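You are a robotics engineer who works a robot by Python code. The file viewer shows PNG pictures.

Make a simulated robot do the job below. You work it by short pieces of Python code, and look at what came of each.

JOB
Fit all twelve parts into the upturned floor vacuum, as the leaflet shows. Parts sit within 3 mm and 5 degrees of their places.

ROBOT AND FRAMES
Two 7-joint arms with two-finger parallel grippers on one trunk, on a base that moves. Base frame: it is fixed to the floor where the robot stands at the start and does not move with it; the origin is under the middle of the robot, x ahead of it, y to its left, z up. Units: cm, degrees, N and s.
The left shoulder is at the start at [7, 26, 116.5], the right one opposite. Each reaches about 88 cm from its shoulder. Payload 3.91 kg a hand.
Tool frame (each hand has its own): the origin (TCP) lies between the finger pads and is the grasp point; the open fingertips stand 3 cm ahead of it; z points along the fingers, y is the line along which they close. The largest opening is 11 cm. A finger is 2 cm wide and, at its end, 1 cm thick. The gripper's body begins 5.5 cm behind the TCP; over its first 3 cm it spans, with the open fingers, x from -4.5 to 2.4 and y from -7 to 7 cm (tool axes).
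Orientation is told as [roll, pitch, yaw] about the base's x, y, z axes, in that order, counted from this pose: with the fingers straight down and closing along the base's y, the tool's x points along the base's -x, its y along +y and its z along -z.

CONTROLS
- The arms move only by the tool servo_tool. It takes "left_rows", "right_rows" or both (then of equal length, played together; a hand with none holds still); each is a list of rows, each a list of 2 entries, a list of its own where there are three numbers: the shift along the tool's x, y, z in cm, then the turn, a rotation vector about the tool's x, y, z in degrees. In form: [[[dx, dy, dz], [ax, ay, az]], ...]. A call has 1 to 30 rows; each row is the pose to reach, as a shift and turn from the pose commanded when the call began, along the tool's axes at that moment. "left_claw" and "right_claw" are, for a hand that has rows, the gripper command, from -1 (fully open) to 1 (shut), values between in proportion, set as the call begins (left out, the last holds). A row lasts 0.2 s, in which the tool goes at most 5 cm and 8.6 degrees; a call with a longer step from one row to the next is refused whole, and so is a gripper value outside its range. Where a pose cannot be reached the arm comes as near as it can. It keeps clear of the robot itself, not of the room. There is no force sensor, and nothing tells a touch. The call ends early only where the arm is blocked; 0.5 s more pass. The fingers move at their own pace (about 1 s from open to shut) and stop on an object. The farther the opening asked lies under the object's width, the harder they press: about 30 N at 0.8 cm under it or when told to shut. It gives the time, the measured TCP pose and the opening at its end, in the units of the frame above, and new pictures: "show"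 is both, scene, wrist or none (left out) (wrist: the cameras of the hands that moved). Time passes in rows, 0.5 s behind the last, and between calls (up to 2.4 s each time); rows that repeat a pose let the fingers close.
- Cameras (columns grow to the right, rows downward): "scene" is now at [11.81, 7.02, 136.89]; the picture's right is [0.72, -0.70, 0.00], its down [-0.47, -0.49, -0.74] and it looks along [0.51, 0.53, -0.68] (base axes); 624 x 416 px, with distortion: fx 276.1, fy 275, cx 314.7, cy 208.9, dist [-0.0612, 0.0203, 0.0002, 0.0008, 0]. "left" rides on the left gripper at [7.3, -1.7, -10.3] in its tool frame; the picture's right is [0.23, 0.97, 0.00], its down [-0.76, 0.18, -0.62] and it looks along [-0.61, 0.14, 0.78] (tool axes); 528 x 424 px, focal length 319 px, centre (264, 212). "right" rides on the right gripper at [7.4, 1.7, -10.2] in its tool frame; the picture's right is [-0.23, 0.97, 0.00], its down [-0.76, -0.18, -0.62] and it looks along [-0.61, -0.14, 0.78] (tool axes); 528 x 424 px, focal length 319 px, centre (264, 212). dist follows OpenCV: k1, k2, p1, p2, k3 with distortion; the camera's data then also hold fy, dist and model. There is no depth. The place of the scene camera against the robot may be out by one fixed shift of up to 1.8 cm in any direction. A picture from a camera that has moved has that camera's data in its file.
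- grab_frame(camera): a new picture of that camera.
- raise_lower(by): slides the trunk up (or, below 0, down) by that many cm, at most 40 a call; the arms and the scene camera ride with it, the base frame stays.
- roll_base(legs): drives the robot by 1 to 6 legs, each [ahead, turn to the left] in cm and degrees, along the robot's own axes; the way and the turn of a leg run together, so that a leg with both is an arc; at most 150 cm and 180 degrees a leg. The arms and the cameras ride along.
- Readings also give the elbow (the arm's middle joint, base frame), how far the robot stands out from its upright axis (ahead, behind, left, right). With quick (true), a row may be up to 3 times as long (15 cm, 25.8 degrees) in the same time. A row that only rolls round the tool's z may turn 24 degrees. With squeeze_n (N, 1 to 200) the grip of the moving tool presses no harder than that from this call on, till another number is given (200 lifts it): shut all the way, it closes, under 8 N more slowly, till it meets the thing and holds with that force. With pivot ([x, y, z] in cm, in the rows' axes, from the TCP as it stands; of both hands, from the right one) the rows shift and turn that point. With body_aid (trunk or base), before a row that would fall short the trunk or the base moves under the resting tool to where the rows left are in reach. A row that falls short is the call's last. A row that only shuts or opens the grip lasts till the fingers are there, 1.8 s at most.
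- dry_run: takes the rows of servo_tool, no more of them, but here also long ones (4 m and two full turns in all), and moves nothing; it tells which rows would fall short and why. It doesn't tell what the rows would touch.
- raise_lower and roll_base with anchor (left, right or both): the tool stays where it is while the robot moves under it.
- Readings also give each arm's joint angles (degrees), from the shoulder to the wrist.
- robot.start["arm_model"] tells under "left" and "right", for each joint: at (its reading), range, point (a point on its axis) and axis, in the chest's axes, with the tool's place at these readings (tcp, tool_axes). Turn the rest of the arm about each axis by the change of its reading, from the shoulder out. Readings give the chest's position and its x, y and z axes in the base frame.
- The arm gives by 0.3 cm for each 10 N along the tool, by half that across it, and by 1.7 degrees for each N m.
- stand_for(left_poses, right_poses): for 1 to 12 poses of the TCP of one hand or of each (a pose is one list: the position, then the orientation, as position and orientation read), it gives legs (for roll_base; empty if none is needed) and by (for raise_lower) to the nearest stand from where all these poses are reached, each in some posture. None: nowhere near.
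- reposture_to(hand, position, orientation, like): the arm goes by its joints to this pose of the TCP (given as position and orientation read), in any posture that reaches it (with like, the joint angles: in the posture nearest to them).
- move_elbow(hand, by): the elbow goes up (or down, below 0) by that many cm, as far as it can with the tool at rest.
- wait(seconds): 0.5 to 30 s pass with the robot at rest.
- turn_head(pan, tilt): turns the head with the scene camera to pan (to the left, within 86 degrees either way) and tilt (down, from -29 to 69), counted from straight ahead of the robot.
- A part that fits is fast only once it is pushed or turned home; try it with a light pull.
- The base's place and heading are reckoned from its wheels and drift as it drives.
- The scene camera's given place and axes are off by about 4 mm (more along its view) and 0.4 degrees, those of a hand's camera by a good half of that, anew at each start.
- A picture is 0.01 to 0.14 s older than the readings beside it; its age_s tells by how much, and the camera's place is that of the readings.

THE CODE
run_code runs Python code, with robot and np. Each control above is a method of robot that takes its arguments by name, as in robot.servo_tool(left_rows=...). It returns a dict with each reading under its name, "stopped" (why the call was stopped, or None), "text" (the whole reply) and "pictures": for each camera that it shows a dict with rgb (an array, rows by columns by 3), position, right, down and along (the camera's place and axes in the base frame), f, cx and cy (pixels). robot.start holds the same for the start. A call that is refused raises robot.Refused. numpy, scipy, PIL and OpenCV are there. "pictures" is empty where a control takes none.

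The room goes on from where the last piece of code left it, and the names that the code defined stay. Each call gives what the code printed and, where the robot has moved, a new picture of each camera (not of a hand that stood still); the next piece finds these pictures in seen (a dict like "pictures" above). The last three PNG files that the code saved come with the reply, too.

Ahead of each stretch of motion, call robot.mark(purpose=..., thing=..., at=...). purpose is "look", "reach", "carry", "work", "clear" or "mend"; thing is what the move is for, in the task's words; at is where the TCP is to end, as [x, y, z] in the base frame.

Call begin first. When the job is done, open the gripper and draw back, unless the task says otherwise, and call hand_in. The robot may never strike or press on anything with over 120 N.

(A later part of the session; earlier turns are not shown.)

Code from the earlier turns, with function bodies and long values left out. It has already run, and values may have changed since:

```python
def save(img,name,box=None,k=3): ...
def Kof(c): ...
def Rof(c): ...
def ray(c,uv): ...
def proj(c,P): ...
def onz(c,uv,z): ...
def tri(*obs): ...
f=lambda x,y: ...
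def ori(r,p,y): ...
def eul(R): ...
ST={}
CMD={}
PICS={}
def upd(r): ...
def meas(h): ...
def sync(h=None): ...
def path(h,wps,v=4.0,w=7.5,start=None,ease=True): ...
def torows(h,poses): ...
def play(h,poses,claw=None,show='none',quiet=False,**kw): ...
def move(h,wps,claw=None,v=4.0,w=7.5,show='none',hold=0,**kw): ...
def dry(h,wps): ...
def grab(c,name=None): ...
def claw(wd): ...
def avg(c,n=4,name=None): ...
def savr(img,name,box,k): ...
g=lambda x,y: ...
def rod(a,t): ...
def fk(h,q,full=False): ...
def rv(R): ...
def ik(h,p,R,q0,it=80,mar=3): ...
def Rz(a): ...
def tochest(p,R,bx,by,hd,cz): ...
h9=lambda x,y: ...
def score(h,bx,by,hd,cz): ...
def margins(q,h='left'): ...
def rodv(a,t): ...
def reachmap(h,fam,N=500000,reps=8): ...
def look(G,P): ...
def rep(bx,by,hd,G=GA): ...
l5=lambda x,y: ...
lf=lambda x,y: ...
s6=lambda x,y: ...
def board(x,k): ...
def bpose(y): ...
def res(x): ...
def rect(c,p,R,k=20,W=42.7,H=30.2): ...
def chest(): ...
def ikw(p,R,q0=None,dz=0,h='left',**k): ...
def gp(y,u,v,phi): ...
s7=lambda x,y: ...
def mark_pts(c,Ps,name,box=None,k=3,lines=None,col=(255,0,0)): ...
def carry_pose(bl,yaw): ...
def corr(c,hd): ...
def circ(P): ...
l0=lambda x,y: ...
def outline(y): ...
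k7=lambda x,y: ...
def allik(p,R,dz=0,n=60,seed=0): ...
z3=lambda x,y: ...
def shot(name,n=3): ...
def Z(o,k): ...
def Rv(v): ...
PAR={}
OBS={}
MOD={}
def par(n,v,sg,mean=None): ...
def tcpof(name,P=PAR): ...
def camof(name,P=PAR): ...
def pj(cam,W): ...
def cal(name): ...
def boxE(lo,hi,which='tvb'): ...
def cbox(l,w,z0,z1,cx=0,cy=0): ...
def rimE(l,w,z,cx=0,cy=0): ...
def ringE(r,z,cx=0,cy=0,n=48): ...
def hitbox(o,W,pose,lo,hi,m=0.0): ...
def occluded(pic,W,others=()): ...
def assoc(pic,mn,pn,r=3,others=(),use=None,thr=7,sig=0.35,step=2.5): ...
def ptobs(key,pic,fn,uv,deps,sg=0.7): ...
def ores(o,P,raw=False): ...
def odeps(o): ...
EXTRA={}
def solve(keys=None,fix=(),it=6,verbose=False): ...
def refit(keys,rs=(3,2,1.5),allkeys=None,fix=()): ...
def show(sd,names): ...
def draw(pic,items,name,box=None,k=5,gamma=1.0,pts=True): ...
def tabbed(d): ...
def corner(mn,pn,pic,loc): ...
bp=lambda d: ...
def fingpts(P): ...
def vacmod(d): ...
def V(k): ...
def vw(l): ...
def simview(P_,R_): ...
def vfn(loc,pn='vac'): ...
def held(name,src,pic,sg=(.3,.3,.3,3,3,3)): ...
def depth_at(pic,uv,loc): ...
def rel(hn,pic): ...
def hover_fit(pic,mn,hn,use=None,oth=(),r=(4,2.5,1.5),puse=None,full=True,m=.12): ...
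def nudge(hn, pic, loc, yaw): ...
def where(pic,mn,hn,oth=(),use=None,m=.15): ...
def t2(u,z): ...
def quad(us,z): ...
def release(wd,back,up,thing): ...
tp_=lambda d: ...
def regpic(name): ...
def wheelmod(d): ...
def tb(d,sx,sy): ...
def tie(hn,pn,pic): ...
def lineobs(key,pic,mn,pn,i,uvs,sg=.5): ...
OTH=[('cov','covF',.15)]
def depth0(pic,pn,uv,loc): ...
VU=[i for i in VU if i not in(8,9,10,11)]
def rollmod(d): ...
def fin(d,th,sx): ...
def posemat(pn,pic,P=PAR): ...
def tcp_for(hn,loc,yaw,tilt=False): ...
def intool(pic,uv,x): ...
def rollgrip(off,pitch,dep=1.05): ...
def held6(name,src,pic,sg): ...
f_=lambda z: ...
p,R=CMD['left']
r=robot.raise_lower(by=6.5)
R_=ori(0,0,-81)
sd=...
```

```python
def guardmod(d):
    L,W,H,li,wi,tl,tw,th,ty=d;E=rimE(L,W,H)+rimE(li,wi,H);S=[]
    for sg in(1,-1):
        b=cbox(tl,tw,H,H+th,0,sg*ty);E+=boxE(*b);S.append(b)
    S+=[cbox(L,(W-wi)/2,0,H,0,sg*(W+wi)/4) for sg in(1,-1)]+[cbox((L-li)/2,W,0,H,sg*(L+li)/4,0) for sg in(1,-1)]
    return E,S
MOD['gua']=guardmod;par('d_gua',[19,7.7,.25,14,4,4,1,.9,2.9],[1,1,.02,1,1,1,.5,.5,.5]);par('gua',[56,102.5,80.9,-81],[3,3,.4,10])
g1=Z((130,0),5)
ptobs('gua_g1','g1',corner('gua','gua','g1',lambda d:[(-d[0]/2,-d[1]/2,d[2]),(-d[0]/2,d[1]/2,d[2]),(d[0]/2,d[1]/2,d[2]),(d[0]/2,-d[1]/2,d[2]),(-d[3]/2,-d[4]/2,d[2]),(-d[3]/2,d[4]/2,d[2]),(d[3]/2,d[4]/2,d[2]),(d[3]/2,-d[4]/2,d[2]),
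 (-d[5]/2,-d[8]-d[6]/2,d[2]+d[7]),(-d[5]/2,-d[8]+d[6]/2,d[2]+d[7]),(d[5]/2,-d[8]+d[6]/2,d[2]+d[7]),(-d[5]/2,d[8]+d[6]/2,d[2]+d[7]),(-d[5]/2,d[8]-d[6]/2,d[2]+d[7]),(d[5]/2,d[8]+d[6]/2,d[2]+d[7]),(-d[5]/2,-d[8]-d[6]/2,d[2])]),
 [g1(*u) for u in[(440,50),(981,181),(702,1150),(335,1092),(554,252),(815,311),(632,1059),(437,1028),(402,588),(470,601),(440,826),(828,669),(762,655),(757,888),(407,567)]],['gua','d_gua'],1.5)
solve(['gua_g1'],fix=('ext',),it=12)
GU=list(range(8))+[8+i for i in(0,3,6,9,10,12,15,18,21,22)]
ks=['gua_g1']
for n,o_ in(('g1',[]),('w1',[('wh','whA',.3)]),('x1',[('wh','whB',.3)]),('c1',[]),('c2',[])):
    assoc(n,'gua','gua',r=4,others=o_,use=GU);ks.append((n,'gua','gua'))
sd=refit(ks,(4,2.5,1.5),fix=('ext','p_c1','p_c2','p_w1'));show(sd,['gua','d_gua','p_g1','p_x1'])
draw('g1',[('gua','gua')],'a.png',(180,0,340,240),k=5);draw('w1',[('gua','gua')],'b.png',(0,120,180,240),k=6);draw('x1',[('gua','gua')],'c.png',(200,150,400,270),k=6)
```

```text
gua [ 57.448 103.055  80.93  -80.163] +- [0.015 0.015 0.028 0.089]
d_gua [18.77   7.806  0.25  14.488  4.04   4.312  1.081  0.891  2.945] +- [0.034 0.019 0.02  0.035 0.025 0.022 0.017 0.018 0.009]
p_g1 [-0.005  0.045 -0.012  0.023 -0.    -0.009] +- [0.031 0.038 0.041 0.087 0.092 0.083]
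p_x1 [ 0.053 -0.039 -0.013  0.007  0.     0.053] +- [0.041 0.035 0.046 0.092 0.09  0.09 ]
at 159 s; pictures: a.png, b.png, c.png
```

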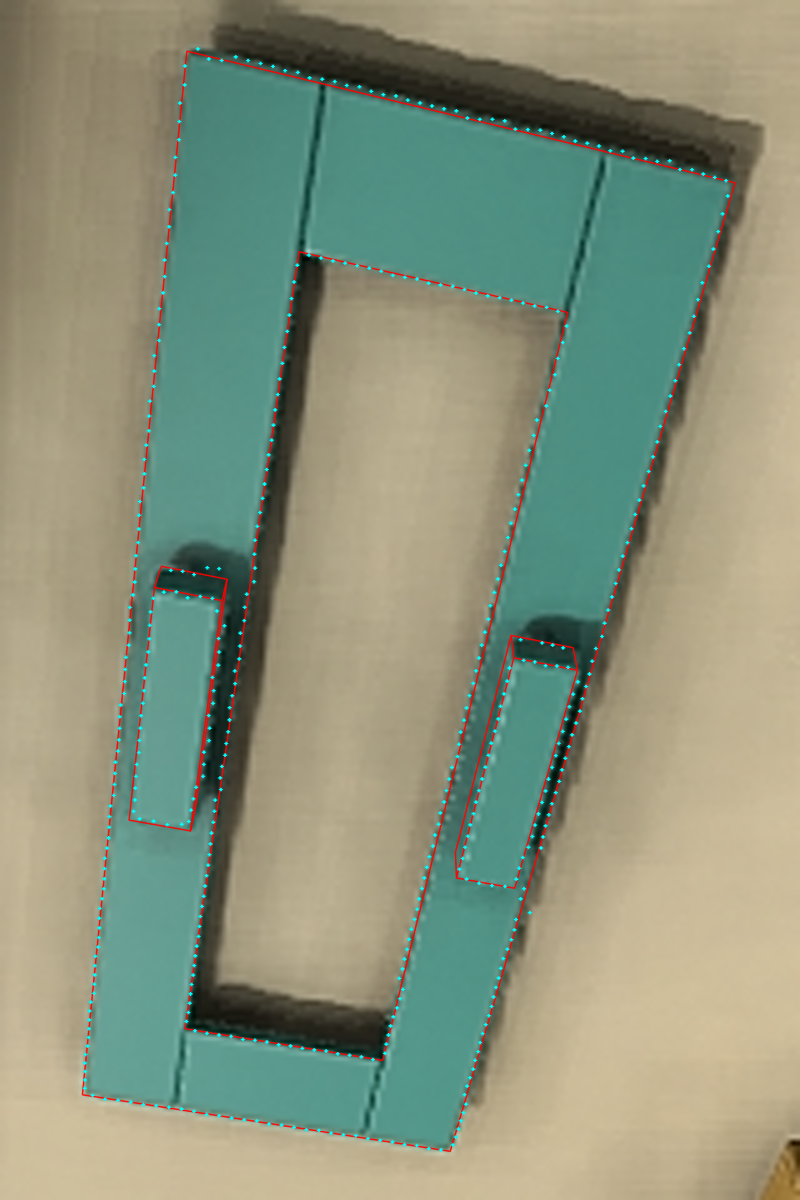

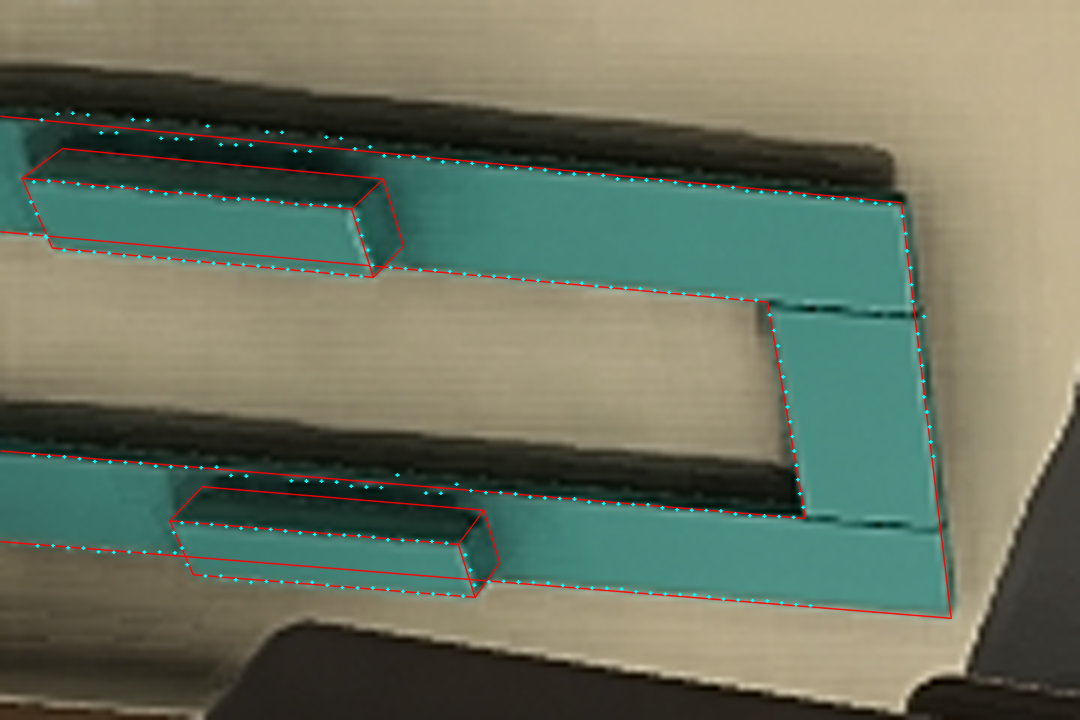

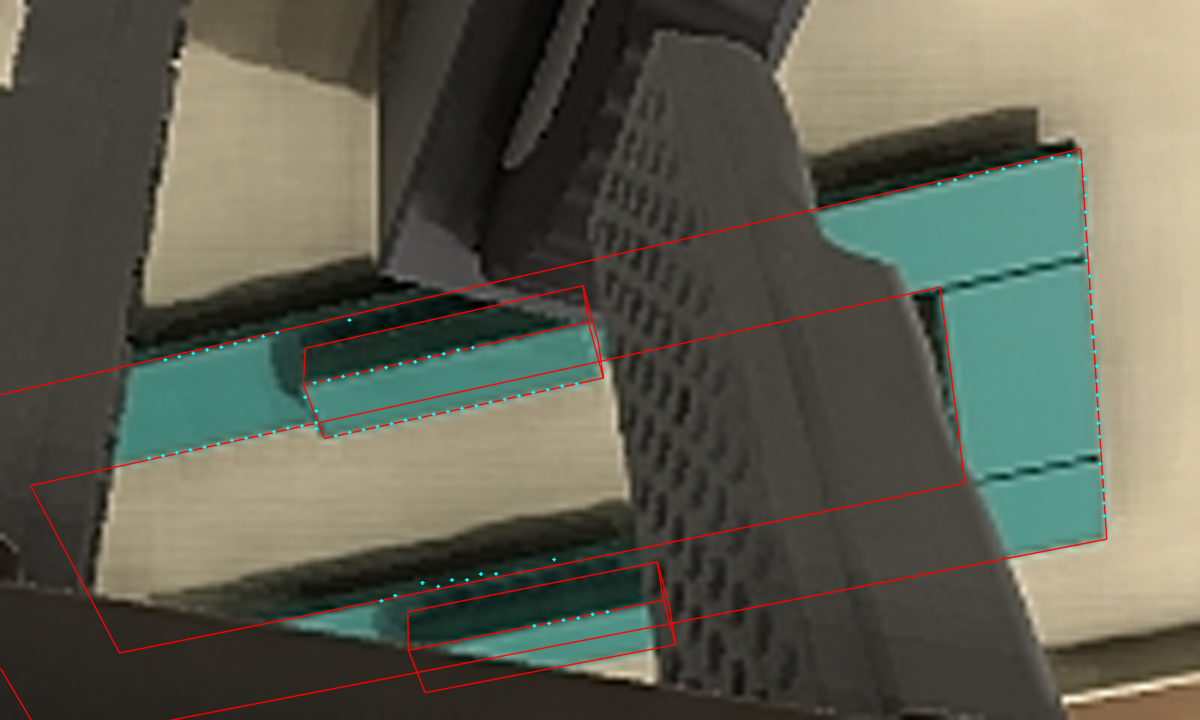

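```python
BIAS=np.array([0.02,0.06,0.17])
pg,Rg_=posemat('gua',None);R_=ori(0,0,PAR['gua'][3]);Pg=pg+Rg_@[-0.9,0,0.25+3.17]+BIAS
robot.mark(purpose='reach',thing='brush guard',at=Pg.round(1).tolist())
ps=path('left',[(Pg+[0,0,3],R_)],v=3.5)[:-1]+[(Pg+[0,0,d],R_) for d in(2.6,1.2,.35,0)]
play('left',ps,claw=claw(8.4))
shot('g2');regpic('g2');assoc('g2','gua','gua',r=4,use=GU);refit([('g2','gua','gua')],(4,2,1.5),fix=('ext','gua','d_gua'));print(tcpof('g2')[0]-pg)
play('left',[CMD['left']],claw=1,squeeze_n=25)
shot('g3');regpic('g3');par('h_gua',[0.9,0,-3.42,0,0,0],(.3,.05,.3,.5,.3,.3))
GH=[3,4,5,6,7]+[8+i for i in(0,6,9,12,18,21)]+[0,2]
assoc('g3','gua','h_gua',r=4,use=GH);tie('h_gua','gua','g3');sd=refit([('g3','gua','h_gua')],(4,2,1.5),fix=('ext','d_gua','gua'));show(sd,['h_gua'])
draw('g3',[('gua','h_gua')],'a.png',(130,0,430,260),k=4)
```

```text
left t 160.5 at [ 57.35 103.98  84.41] [ -0.2   0.  -80.3] err [ 0.036 -0.022 -0.11 ] 0.2 w 8.42
[-0.11   0.933  3.566]
left t 161.4 at [ 57.3  103.97  84.35] [ -0.2   0.  -80.3] err [-0.014 -0.032 -0.17 ] 0.2 w 6.99
h_gua [ 0.885  0.029 -3.526  0.154  0.006 -0.186] +- [0.015 0.007 0.024 0.099 0.242 0.237]
at 161 s; pictures: scene, left, a.png
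```

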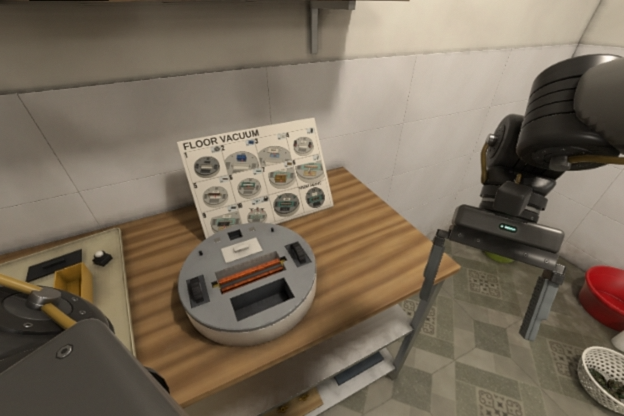

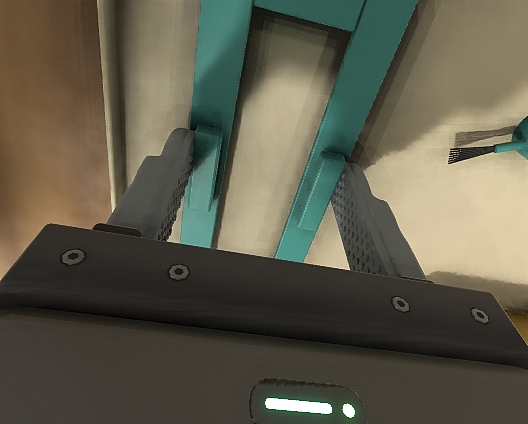

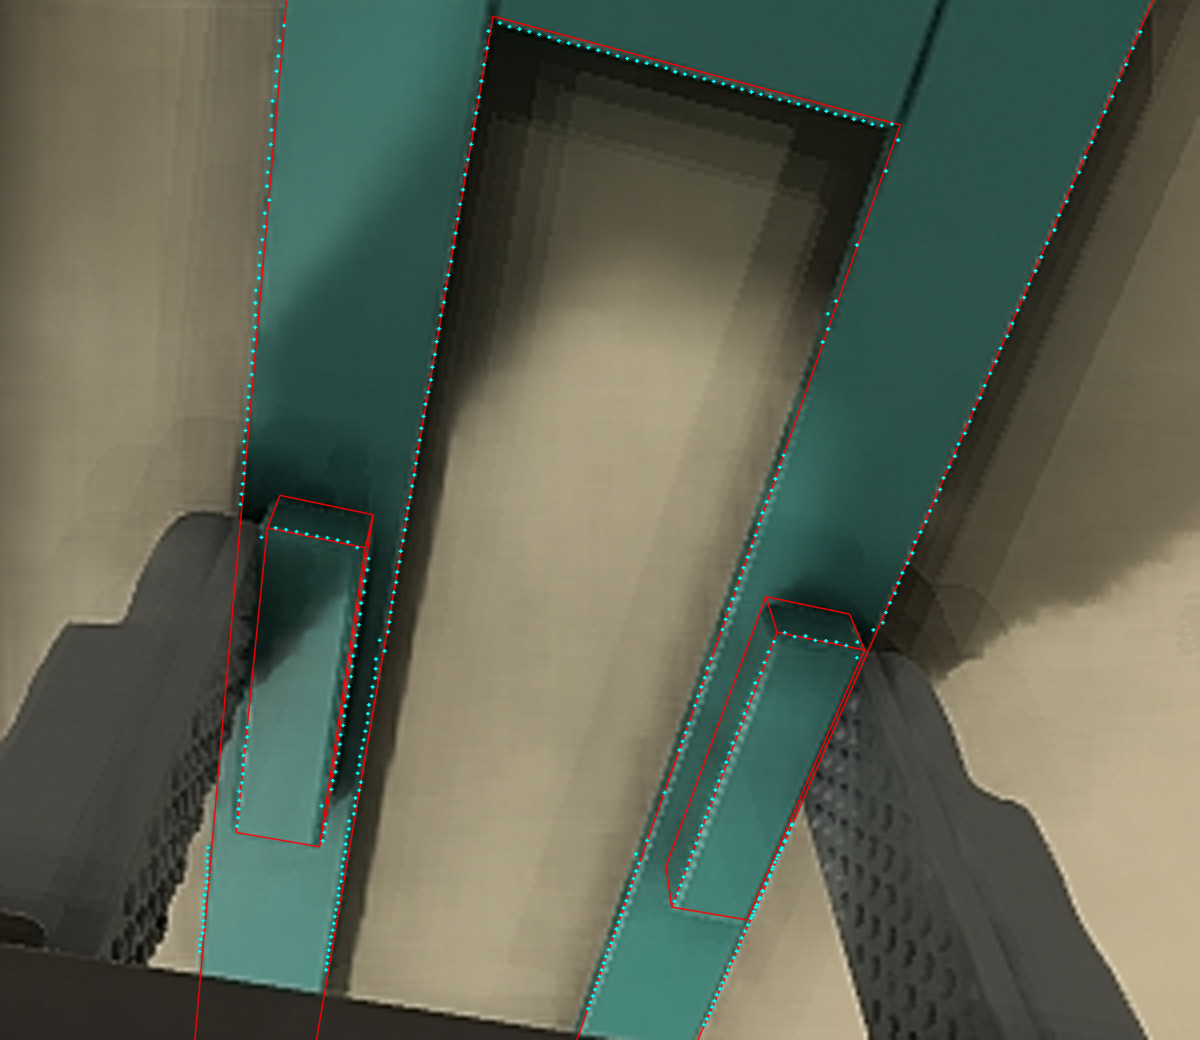

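```python
def carry(wps,P_,R2,thing,final,tail=(1.0,0.3,0)):
    ps=path('left',wps)+[(P_+[0,0,d],R2) for d in tail]
    r=dry('left',(ps+[(np.array(final),R2)])[-30:] if len(ps)<30 else ps[::2]+[(np.array(final),R2)])
    if 'every row' not in r['text']: return False
    robot.mark(purpose='carry',thing=thing,at=np.round(final,1).tolist())
    play('left',ps);print(ST['left_joint angles']);return True
P_,R2=tcp_for('h_gua',[V('rox'),0,1.0],-90);P_=P_+BIAS
p,R=CMD['left']
ok=carry([(p+[0,0,4],R),([63,88,94.5],R),(P_+[0,6,4.0],R2),(P_+[0,0,3.4],R2),(P_+[0,0,2.0],R2)],P_,R2,'brush guard',P_-[0,0,1.3])
if ok:
    del EXTRA['tie_h_gua'];par('h_gua2',PAR['h_gua'],(.04,.03,.04,.2,.3,.3))
    VU2=[0,1,2,3,20,21,22,23]
    sd=hover_fit('g4','gua','h_gua2',oth=OTH,m=.3,use=VU2,puse=GH,full=False)
    draw('g4',[('vac','vac'),('gua','h_gua2')],'a.png',k=3,gamma=.8)
```

```text
every row is in reach
left t 165.6 at [62.01 55.31 91.59] [  0.2   0.1 -86.1] err [ 0.063 -0.017 -0.224] 0.3 w 6.99
[-42.2, 134.1, 11.2, 129.5, -41.0, 2.4, 124.9]
held [ 0.9    0.031 -3.566  0.017  0.004 -0.194] 
rel [-1.182  0.008  0.92 ] [  0.245  -0.053 -90.054] pic [-0.019 -0.049 -0.041  0.001 -0.029 -0.038]
at 166 s; pictures: scene, left, a.png
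```

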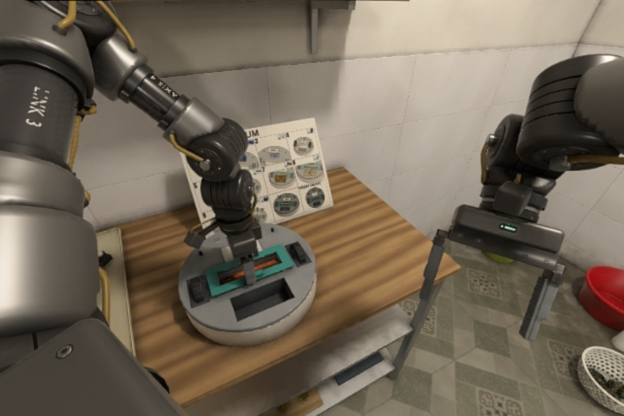

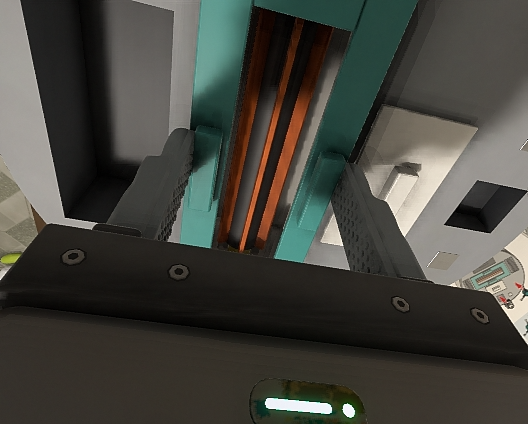

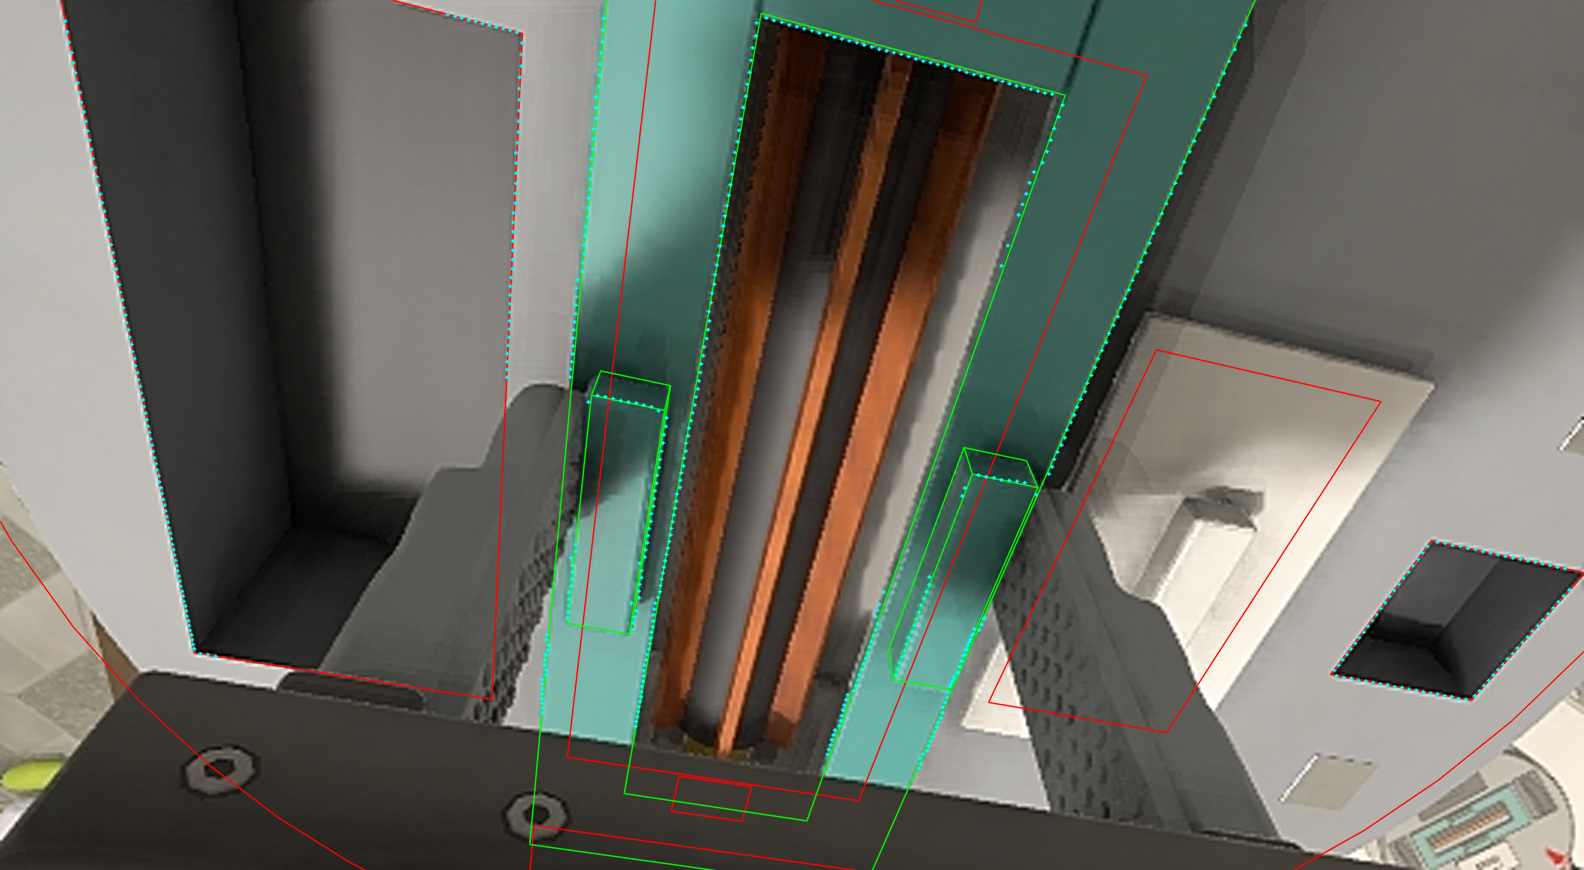

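```python
f_=lambda z:nudge('h_gua2','g4',[V('rox'),0,z],-90)
play('left',[f_(z) for z in(0.7,0.4,0.1,-0.05)])
where('g5','gua','h_gua2',oth=OTH,m=.3,use=VU2)
if rel('h_gua2','g5')[0][2]<0.2:
    p,R=CMD['left'];move('left',[(p+[0,0,-0.5],R)],v=.5)
    where('g6','gua','h_gua2',oth=OTH,m=.3,use=VU2)
    par('h_gua3',PAR['h_gua2'],(.1,.1,.2,.5,1,1));assoc('g6','gua','h_gua3',r=2,use=GH);refit([('g6','gua','h_gua3')],(2,1.5),fix=('ext','d_gua','p_g6'));print(PAR['h_gua3'],rel('h_gua3','g6'));del OBS[('g6','gua','h_gua3')]
    draw('g6',[('vac','vac'),('gua','h_gua2')],'a.png',k=3,gamma=.8)
```

```text
left t 166.6 at [61.88 55.27 90.74] [  0.2   0.1 -86.1] err [-0.048 -0.047 -0.104] 0.2 w 6.99
rel [-1.223  0.023  0.016] [  0.208  -0.045 -90.073] tcp-cmd [-0.043 -0.024 -0.141] pic [-0.037  0.052 -0.044]
left t 167.1 at [62.05 55.38 90.62] [ -0.1   0.  -86.2] err [0.122 0.063 0.276] 0.1 w 6.99
rel [-1.173 -0.035 -0.015] [  0.008  -0.187 -90.08 ] tcp-cmd [ 0.024 -0.069  0.326] pic [-0.004 -0.049  0.027]
[ 0.939  0.034 -3.592  0.048  0.11  -0.869] (array([-1.17 , -0.074, -0.04 ]), array([  0.114,  -0.861, -90.05 ]))
at 167 s; pictures: scene, left, a.png
```

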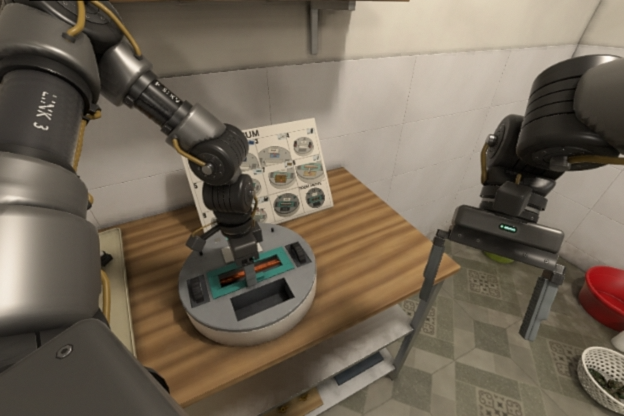

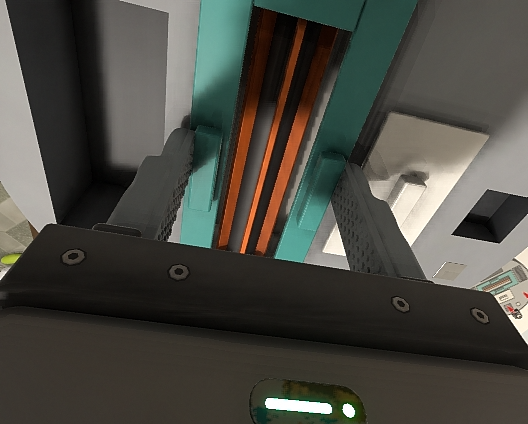

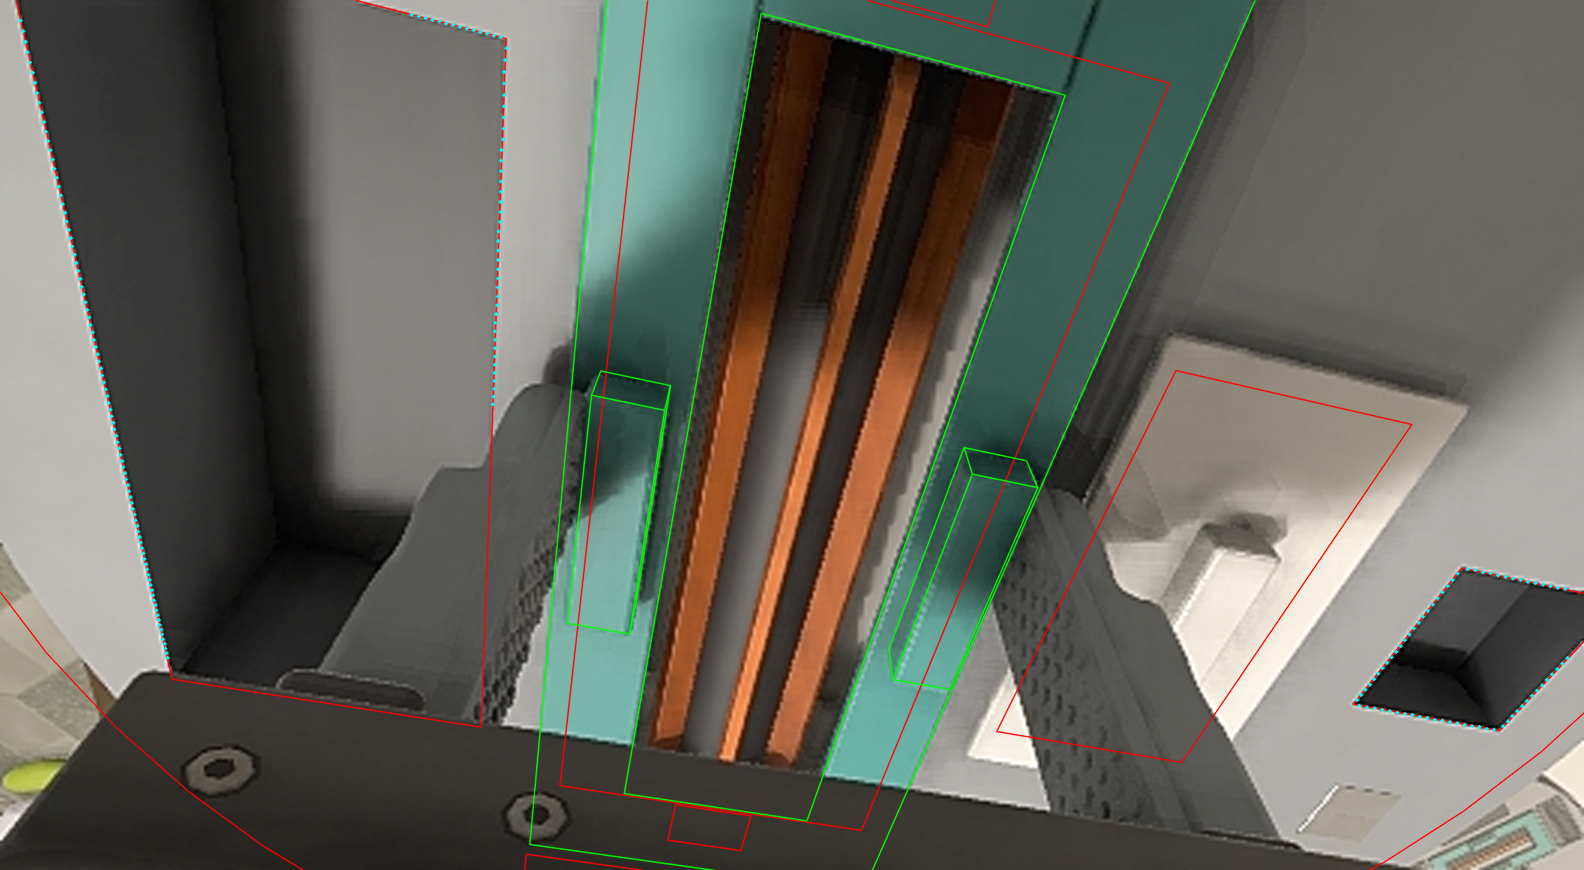

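```python
par('guaF',[*vw([V('rox'),0,0]),PAR['vac'][3]+90],.2);OTH.append(('gua','guaF',.15));VU=VU2
def binmod(d):
    L,W,H,t=d;b=cbox(L,W,0,H);E=boxE(*b)+rimE(L-2*t,W-2*t,H);return E,[b]
MOD['bin']=binmod;par('d_bin',[12.2,5.8,5.0,.25],[.5,.5,1,.1]);par('bin',[76.3,95.4,80.35,8],[3,3,.08,10])
ptobs('bin_w1','w1',corner('bin','bin','w1',lambda d:[(-d[0]/2,d[1]/2,d[2]),(-d[0]/2,-d[1]/2,d[2])]),[(100,75.5),(195,87)],['bin','d_bin'],1.5)
ptobs('bin_b1','bat1',corner('bin','bin','bat1',lambda d:[(d[0]/2,-d[1]/2,d[2]),(d[0]/2,d[1]/2,d[2]),(d[0]/2,-d[1]/2,0)]),[z3(1320,162),z3(1556,134),z3(1250,120)],['bin','d_bin'],1.5)
sd=solve(['bin_w1','bin_b1'],fix=('ext','p_w1','p_bat1'),it=12);show(sd,['bin','d_bin'])
x,y,z,yw=PAR['bin'];R_=ori(0,0,yw-90);p,R=CMD['left']
wps=[([68,75,96],R_),([x-0.1,y+1,94.5],R_)]
r=dry('left',path('left',[(p+[0,0,4],R)]+wps+[([x,y,86.5],R_)]))
if 'every row' in r['text']:
    release(8.2,0.4,3.3,'brush guard');shot('g7')
    robot.mark(purpose='reach',thing='dust bin',at=[x,y,86.5])
    move('left',wps);print(ST['left_joint angles'])
    shot('b1');regpic('b1');draw('b1',[('bin','bin')],'b.png',(100,0,440,260),k=4);save(PICS['g7'],'a.png',(0,0,528,290),2)
```

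```text
bin [76.422 94.996 80.352  9.5  ] +- [0.059 0.116 0.079 0.424]
d_bin [12.145  5.747  4.898  0.25 ] +- [0.166 0.125 0.281 0.1  ]
every row is in reach
opened to 8.18
left t 168.8 at [61.94 55.34 93.94] [ -0.1   0.  -86.2] err [ 0.012  0.023 -0.104] 0.1 w 8.18
left t 171.6 at [76.43 95.92 94.38] [ -0.1   0.2 -80.7] err [ 0.108 -0.076 -0.12 ] 0.3 w 8.18
[23.4, 125.6, -79.4, 98.9, -35.7, 25.2, 58.4]
at 172 s; pictures: scene, left, b.png, a.png
```

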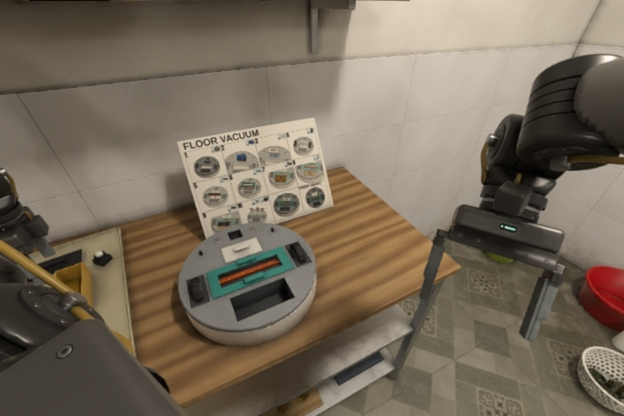

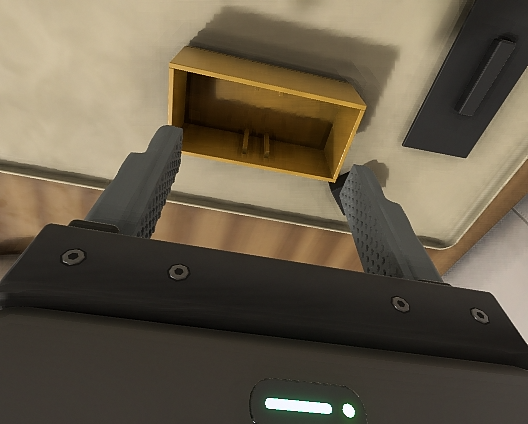

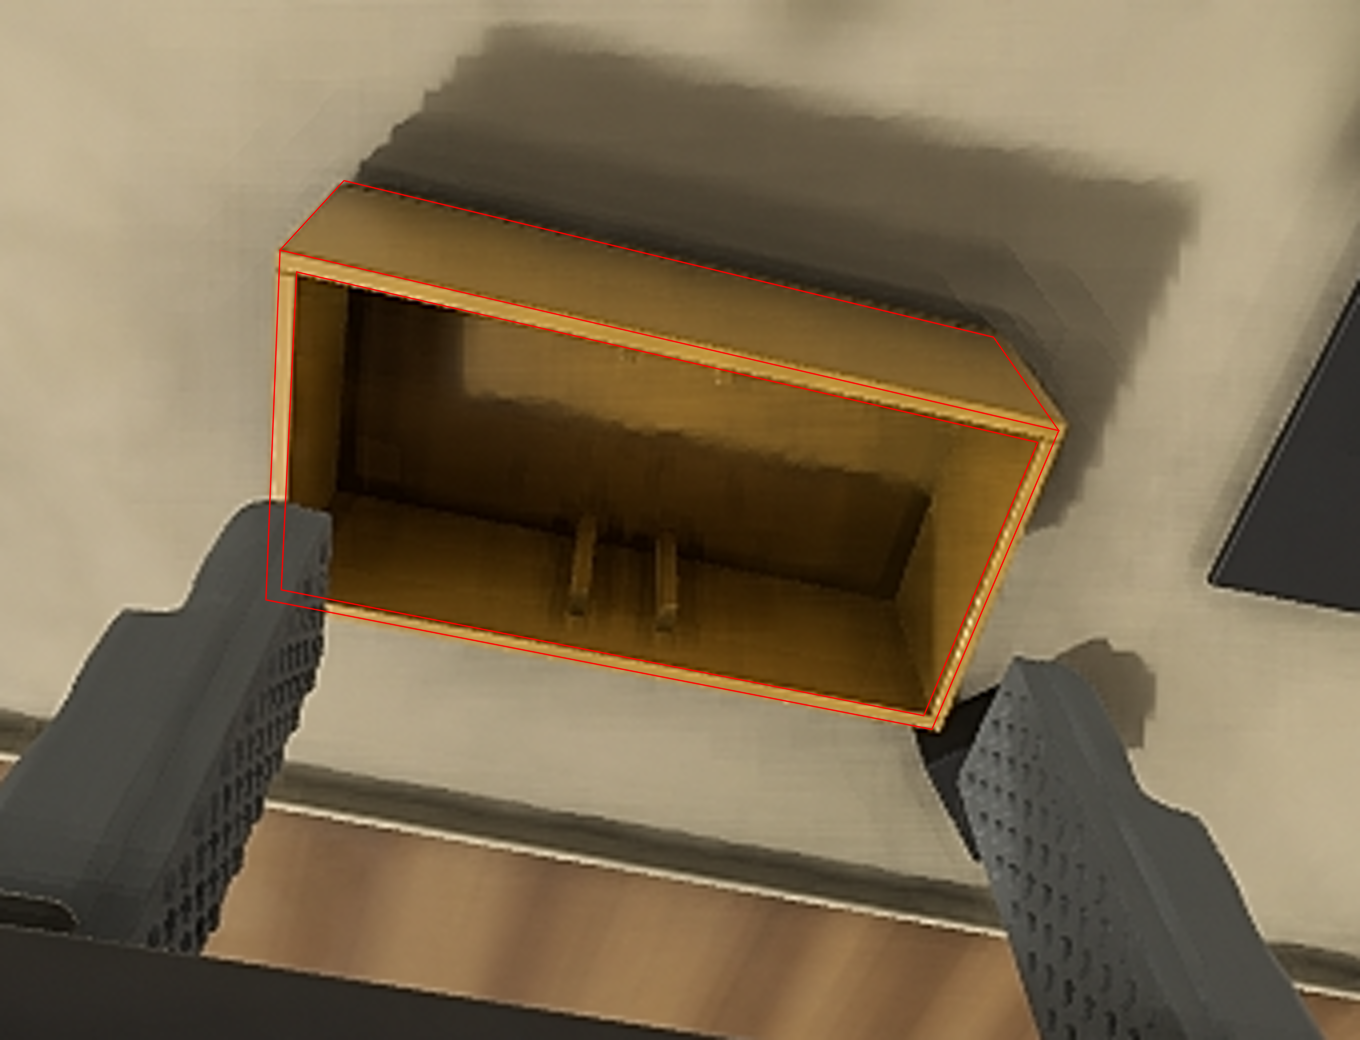

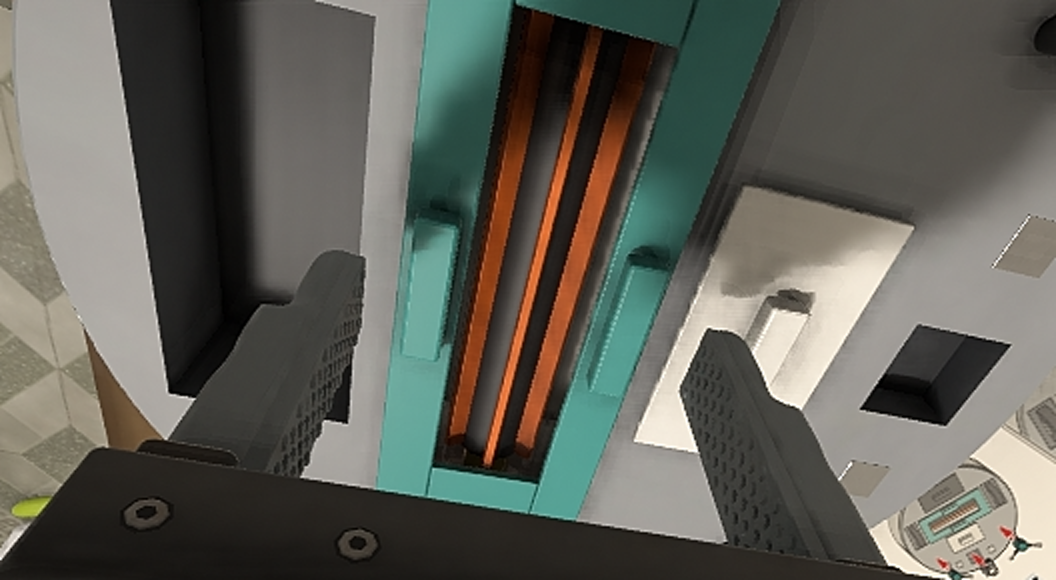

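```python
ks=[]
for n,o_ in(('b1',[]),('w1',[('wh','whA',.3)]),('w2',[('wh','whA',.3)]),('x1',[('wh','whB',.3)]),('bat1',[])):
    assoc(n,'bin','bin',r=2,others=o_);ks.append((n,'bin','bin'))
MOD['bin']=lambda d:(boxE(*cbox(d[0],d[1],0,d[2]))+rimE(d[0]-2*d[3],d[1]-2*d[3],d[2]),[cbox(d[0],d[1],0,d[2])])
sd=refit(ks,(2,1.5,1.2),fix=('ext','p_w1','p_w2','p_bat1'));show(sd,['bin','d_bin','p_b1'])
draw('b1',[('bin','bin')],'a.png',(150,30,380,200),k=6,gamma=.7)
b4=Z((100,0),4);pb_,Rb_=posemat('bin',None);d=PAR['d_bin']
def onplane(pic,uv,pose,ax,val):
    o,v=ray(cal(pic),uv);o=pose[1].T@(o-pose[0]);v=pose[1].T@v;return o+v*(val-o[ax])/v[ax]
for u in[(567,614),(586,617),(656,629),(676,632)]:print(onplane('b1',b4(*u),(pb_,Rb_),1,-d[1]/2+d[3]))
for u in[(583,514),(598,517),(659,531),(675,534),(895,598)]:print(onplane('b1',b4(*u),(pb_,Rb_),2,0.25))
print('cavity depth',depth_at('g4',z3(291,522),(V('binx')-V('binl')/2,-V('binw')/2)),depth_at('g6',z3(274,545),(V('binx')-V('binl')/2,-V('binw')/2)))
```

```text
bin [76.391 95.119 80.28   9.485] +- [0.009 0.016 0.056 0.079]
d_bin [12.248  5.865  4.793  0.267] +- [0.027 0.015 0.047 0.006]
p_b1 [-0.082  0.113 -0.162  0.029  0.002 -0.227] +- [0.023 0.036 0.028 0.091 0.094 0.086]
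[-0.958 -2.666  3.564]
[-0.603 -2.666  3.537]
[ 0.726 -2.666  3.47 ]
[ 1.111 -2.666  3.434]
[-0.898 -2.129  0.25 ]
[-0.589 -2.127  0.25 ]
[ 0.687 -2.156  0.25 ]
[ 1.021 -2.15   0.25 ]
[ 5.902 -2.556  0.25 ]
cavity depth (np.float64(-5.03), array([0.4, 0.3])) (np.float64(-4.82), array([0.1, 0.1]))
at 172 s; pictures: a.png
```

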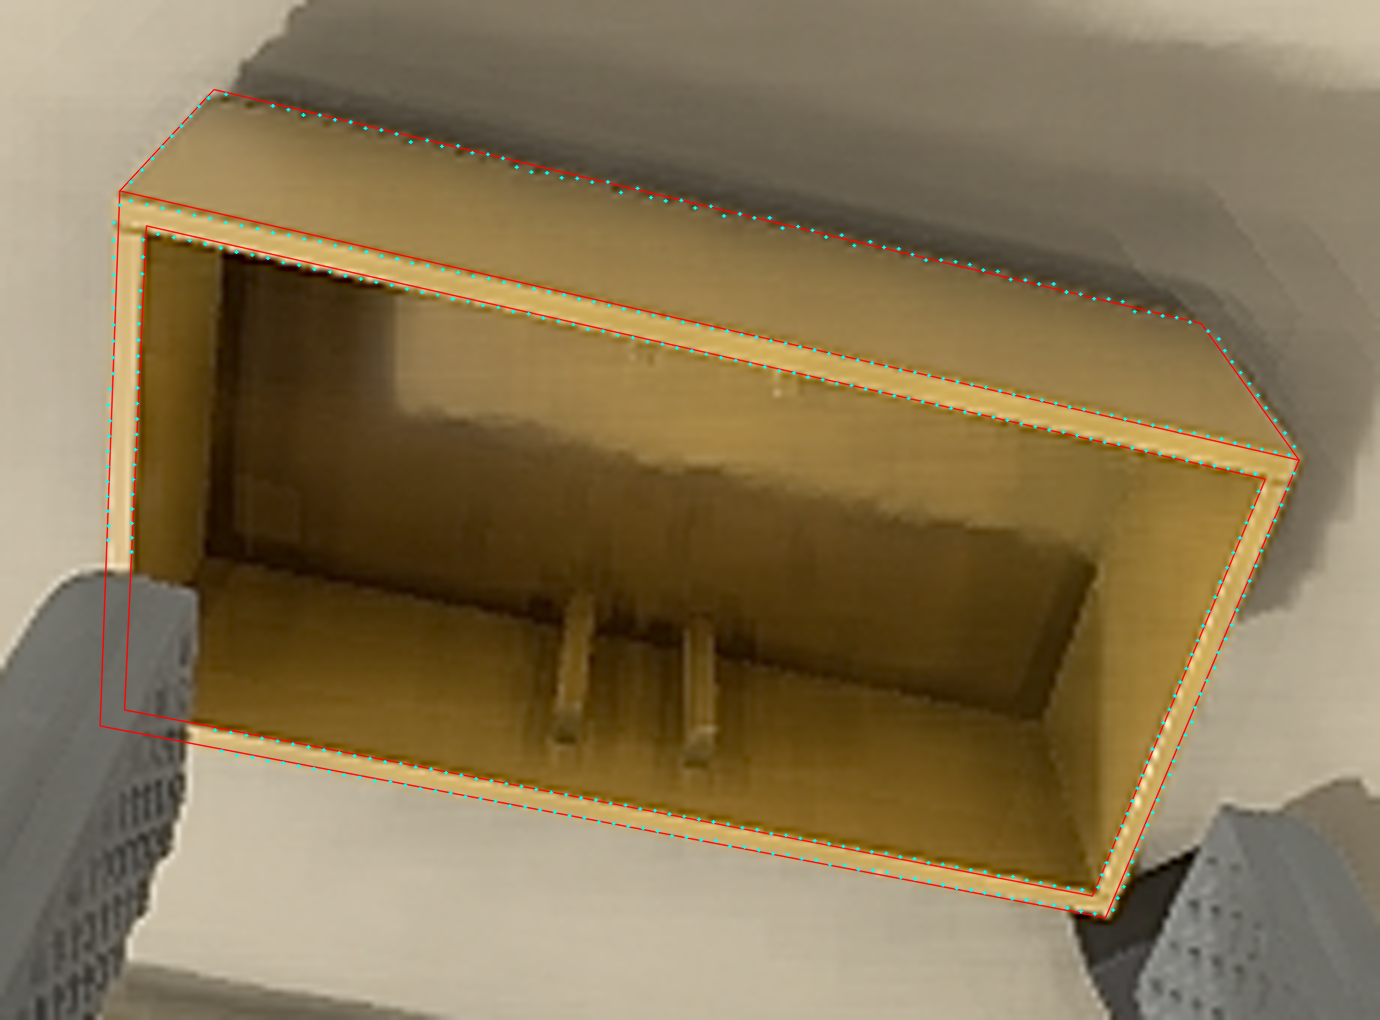

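```python
x,y,z,yw=PAR['bin'];R_=ori(0,0,yw-90);Pg=np.array([x,y,86.2])+BIAS*[0,1,.8]
ps=path('left',[(Pg+[0,0,4],R_)],v=3)[:-1]+[(Pg+[0,0,d],R_) for d in(3.4,1.6,.5,0)]
play('left',ps)
shot('b2');regpic('b2');assoc('b2','bin','bin',r=4);refit([('b2','bin','bin')],(4,2,1.5),fix=('ext','bin','d_bin'));print(Rz(-yw)@(tcpof('b2')[0]-[x,y,z]))
play('left',[CMD['left']]*2,claw=claw(10.25),squeeze_n=20)
shot('b3');regpic('b3');par('h_bin',[0,0,-5.85,90,0,0],(.2,.1,.2,.5,.4,.4))
assoc('b3','bin','h_bin',r=4);sd=refit([('b3','bin','h_bin')],(4,2,1.5),fix=('ext','d_bin'));show(sd,['h_bin'])
draw('b3',[('bin','h_bin')],'a.png',(80,0,460,260),k=4,gamma=.7)
```

```text
left t 173.0 at [76.38 95.31 86.17] [  0.    0.2 -80.7] err [-0.011  0.131 -0.166] 0.3 w 8.18
[-0.043  0.226  5.824]
left t 178.3 at [76.4  95.32 86.14] [  0.    0.2 -80.7] err [ 0.009  0.141 -0.196] 0.3 w 9.76
h_bin [ 0.118 -0.031 -5.788 89.438 -0.595 -0.469] +- [0.015 0.015 0.016 0.152 0.206 0.274]
at 178 s; pictures: scene, left, a.png
```

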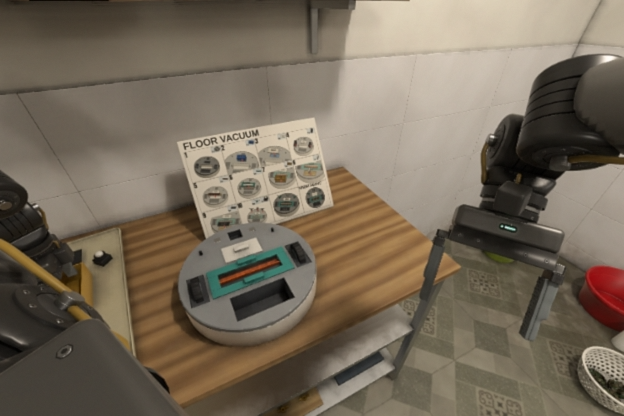

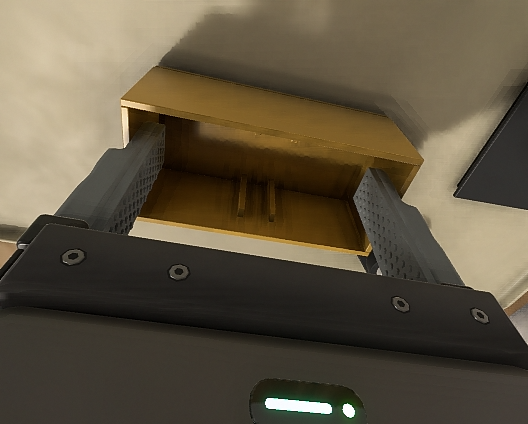

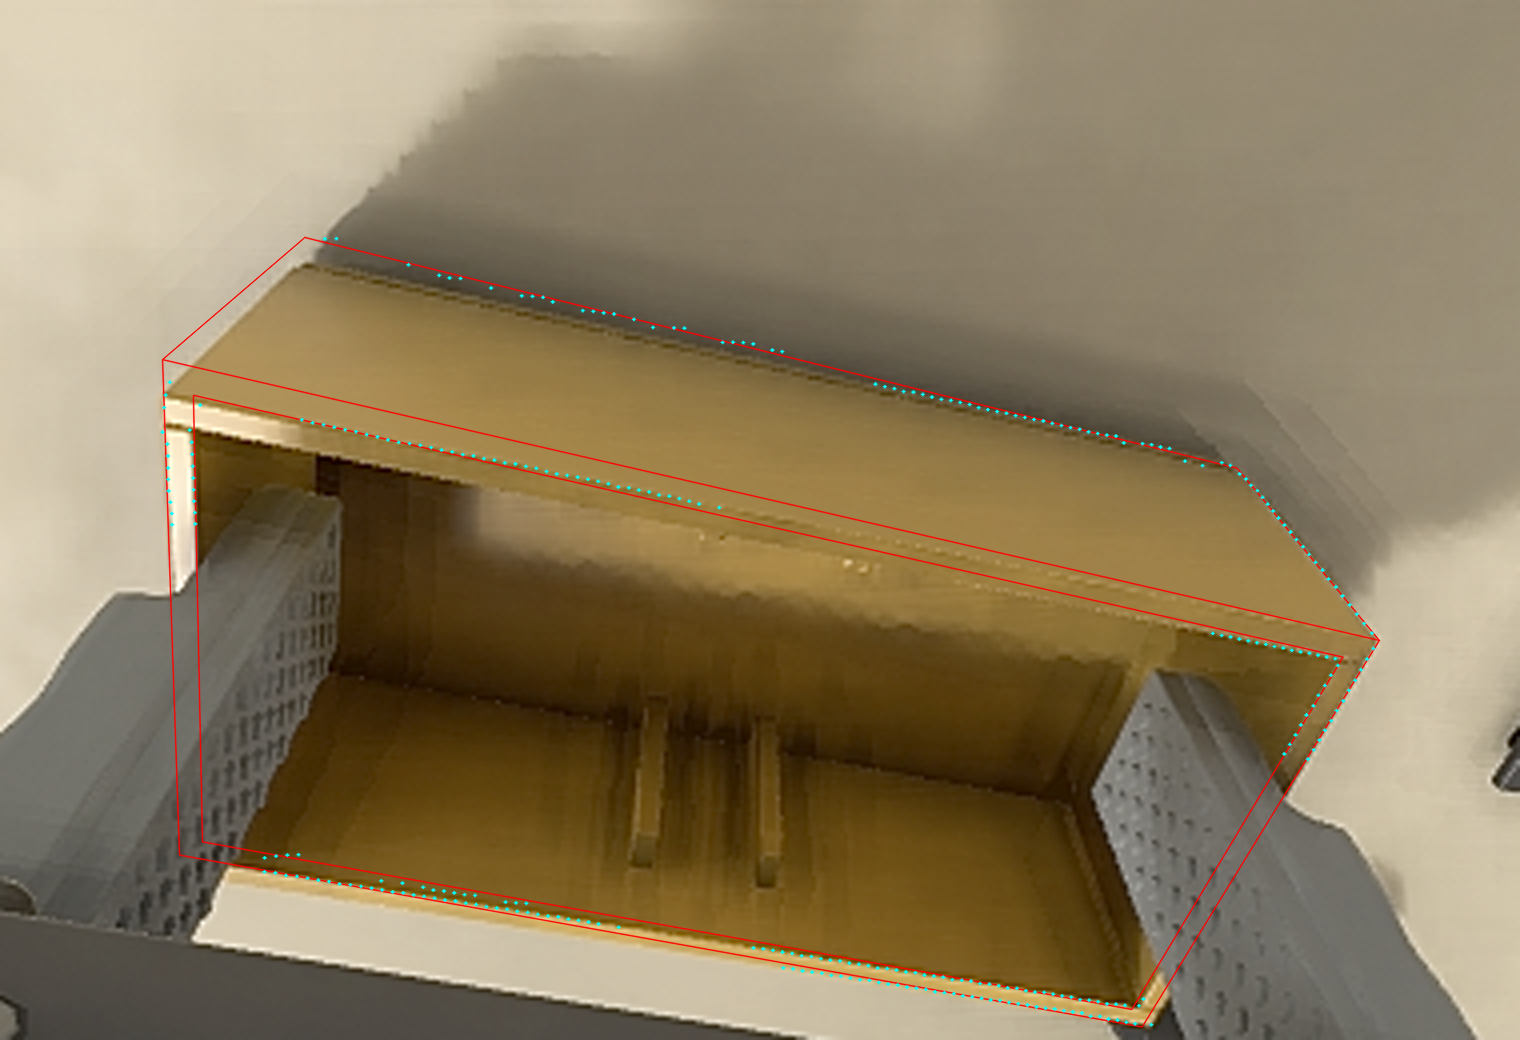

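```python
b3=Z((80,0),4)
ptobs('bin_b3','b3',corner('bin','h_bin','b3',lambda d:[(-d[0]/2,d[1]/2,d[2]),(d[0]/2,d[1]/2,d[2]),(-d[0]/2,d[1]/2,0),(d[0]/2,d[1]/2,0),(d[0]/2,-d[1]/2,d[2])]),[b3(*u) for u in[(163,395),(1380,642),(298,263),(1237,468),(1147,1027)]],['h_bin','d_bin'],1.)
solve(['bin_b3'],fix=('ext','d_bin'),it=10);OBS['bin_b3']['sg']=2
sd=refit([('b3','bin','h_bin'),'bin_b3'],(1.5,1.2),fix=('ext','d_bin'));show(sd,['h_bin'])
P_,R2=tcp_for('h_bin',[V('binx'),0,0.45],-90);print(P_,eul(R2))
robot.mark(purpose='carry',thing='dust bin',at=(P_-[0,0,5.3]).round(1).tolist())
p,R=CMD['left'];move('left',[(p+[0,0,4],R)],v=2.0)
shot('b4');regpic('b4');par('h_bin2',PAR['h_bin'],(.2,.1,.2,.5,1,1));assoc('b4','bin','h_bin2',r=1.5);sd=refit([('b4','bin','h_bin2')],(1.5,1.2),fix=('ext','d_bin'));show(sd,['h_bin2'])
draw('b4',[('bin','h_bin2')],'a.png',(80,0,460,260),k=4,gamma=.7)
```

```text
h_bin [ 0.222  0.004 -5.8   90.734  0.066 -0.048] +- [0.01  0.01  0.012 0.104 0.132 0.204]
[54.162 53.849 93.368] [   0.       0.    -176.814]
left t 179.2 at [76.29 95.07 90.46] [  0.    0.3 -80.7] err [-0.101 -0.109  0.124] 0.4 w 9.76
h_bin2 [ 0.24   0.002 -5.788 90.748 -0.171 -0.092] +- [0.011 0.011 0.013 0.11  0.148 0.247]
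at 179 s; pictures: scene, left, a.png
```

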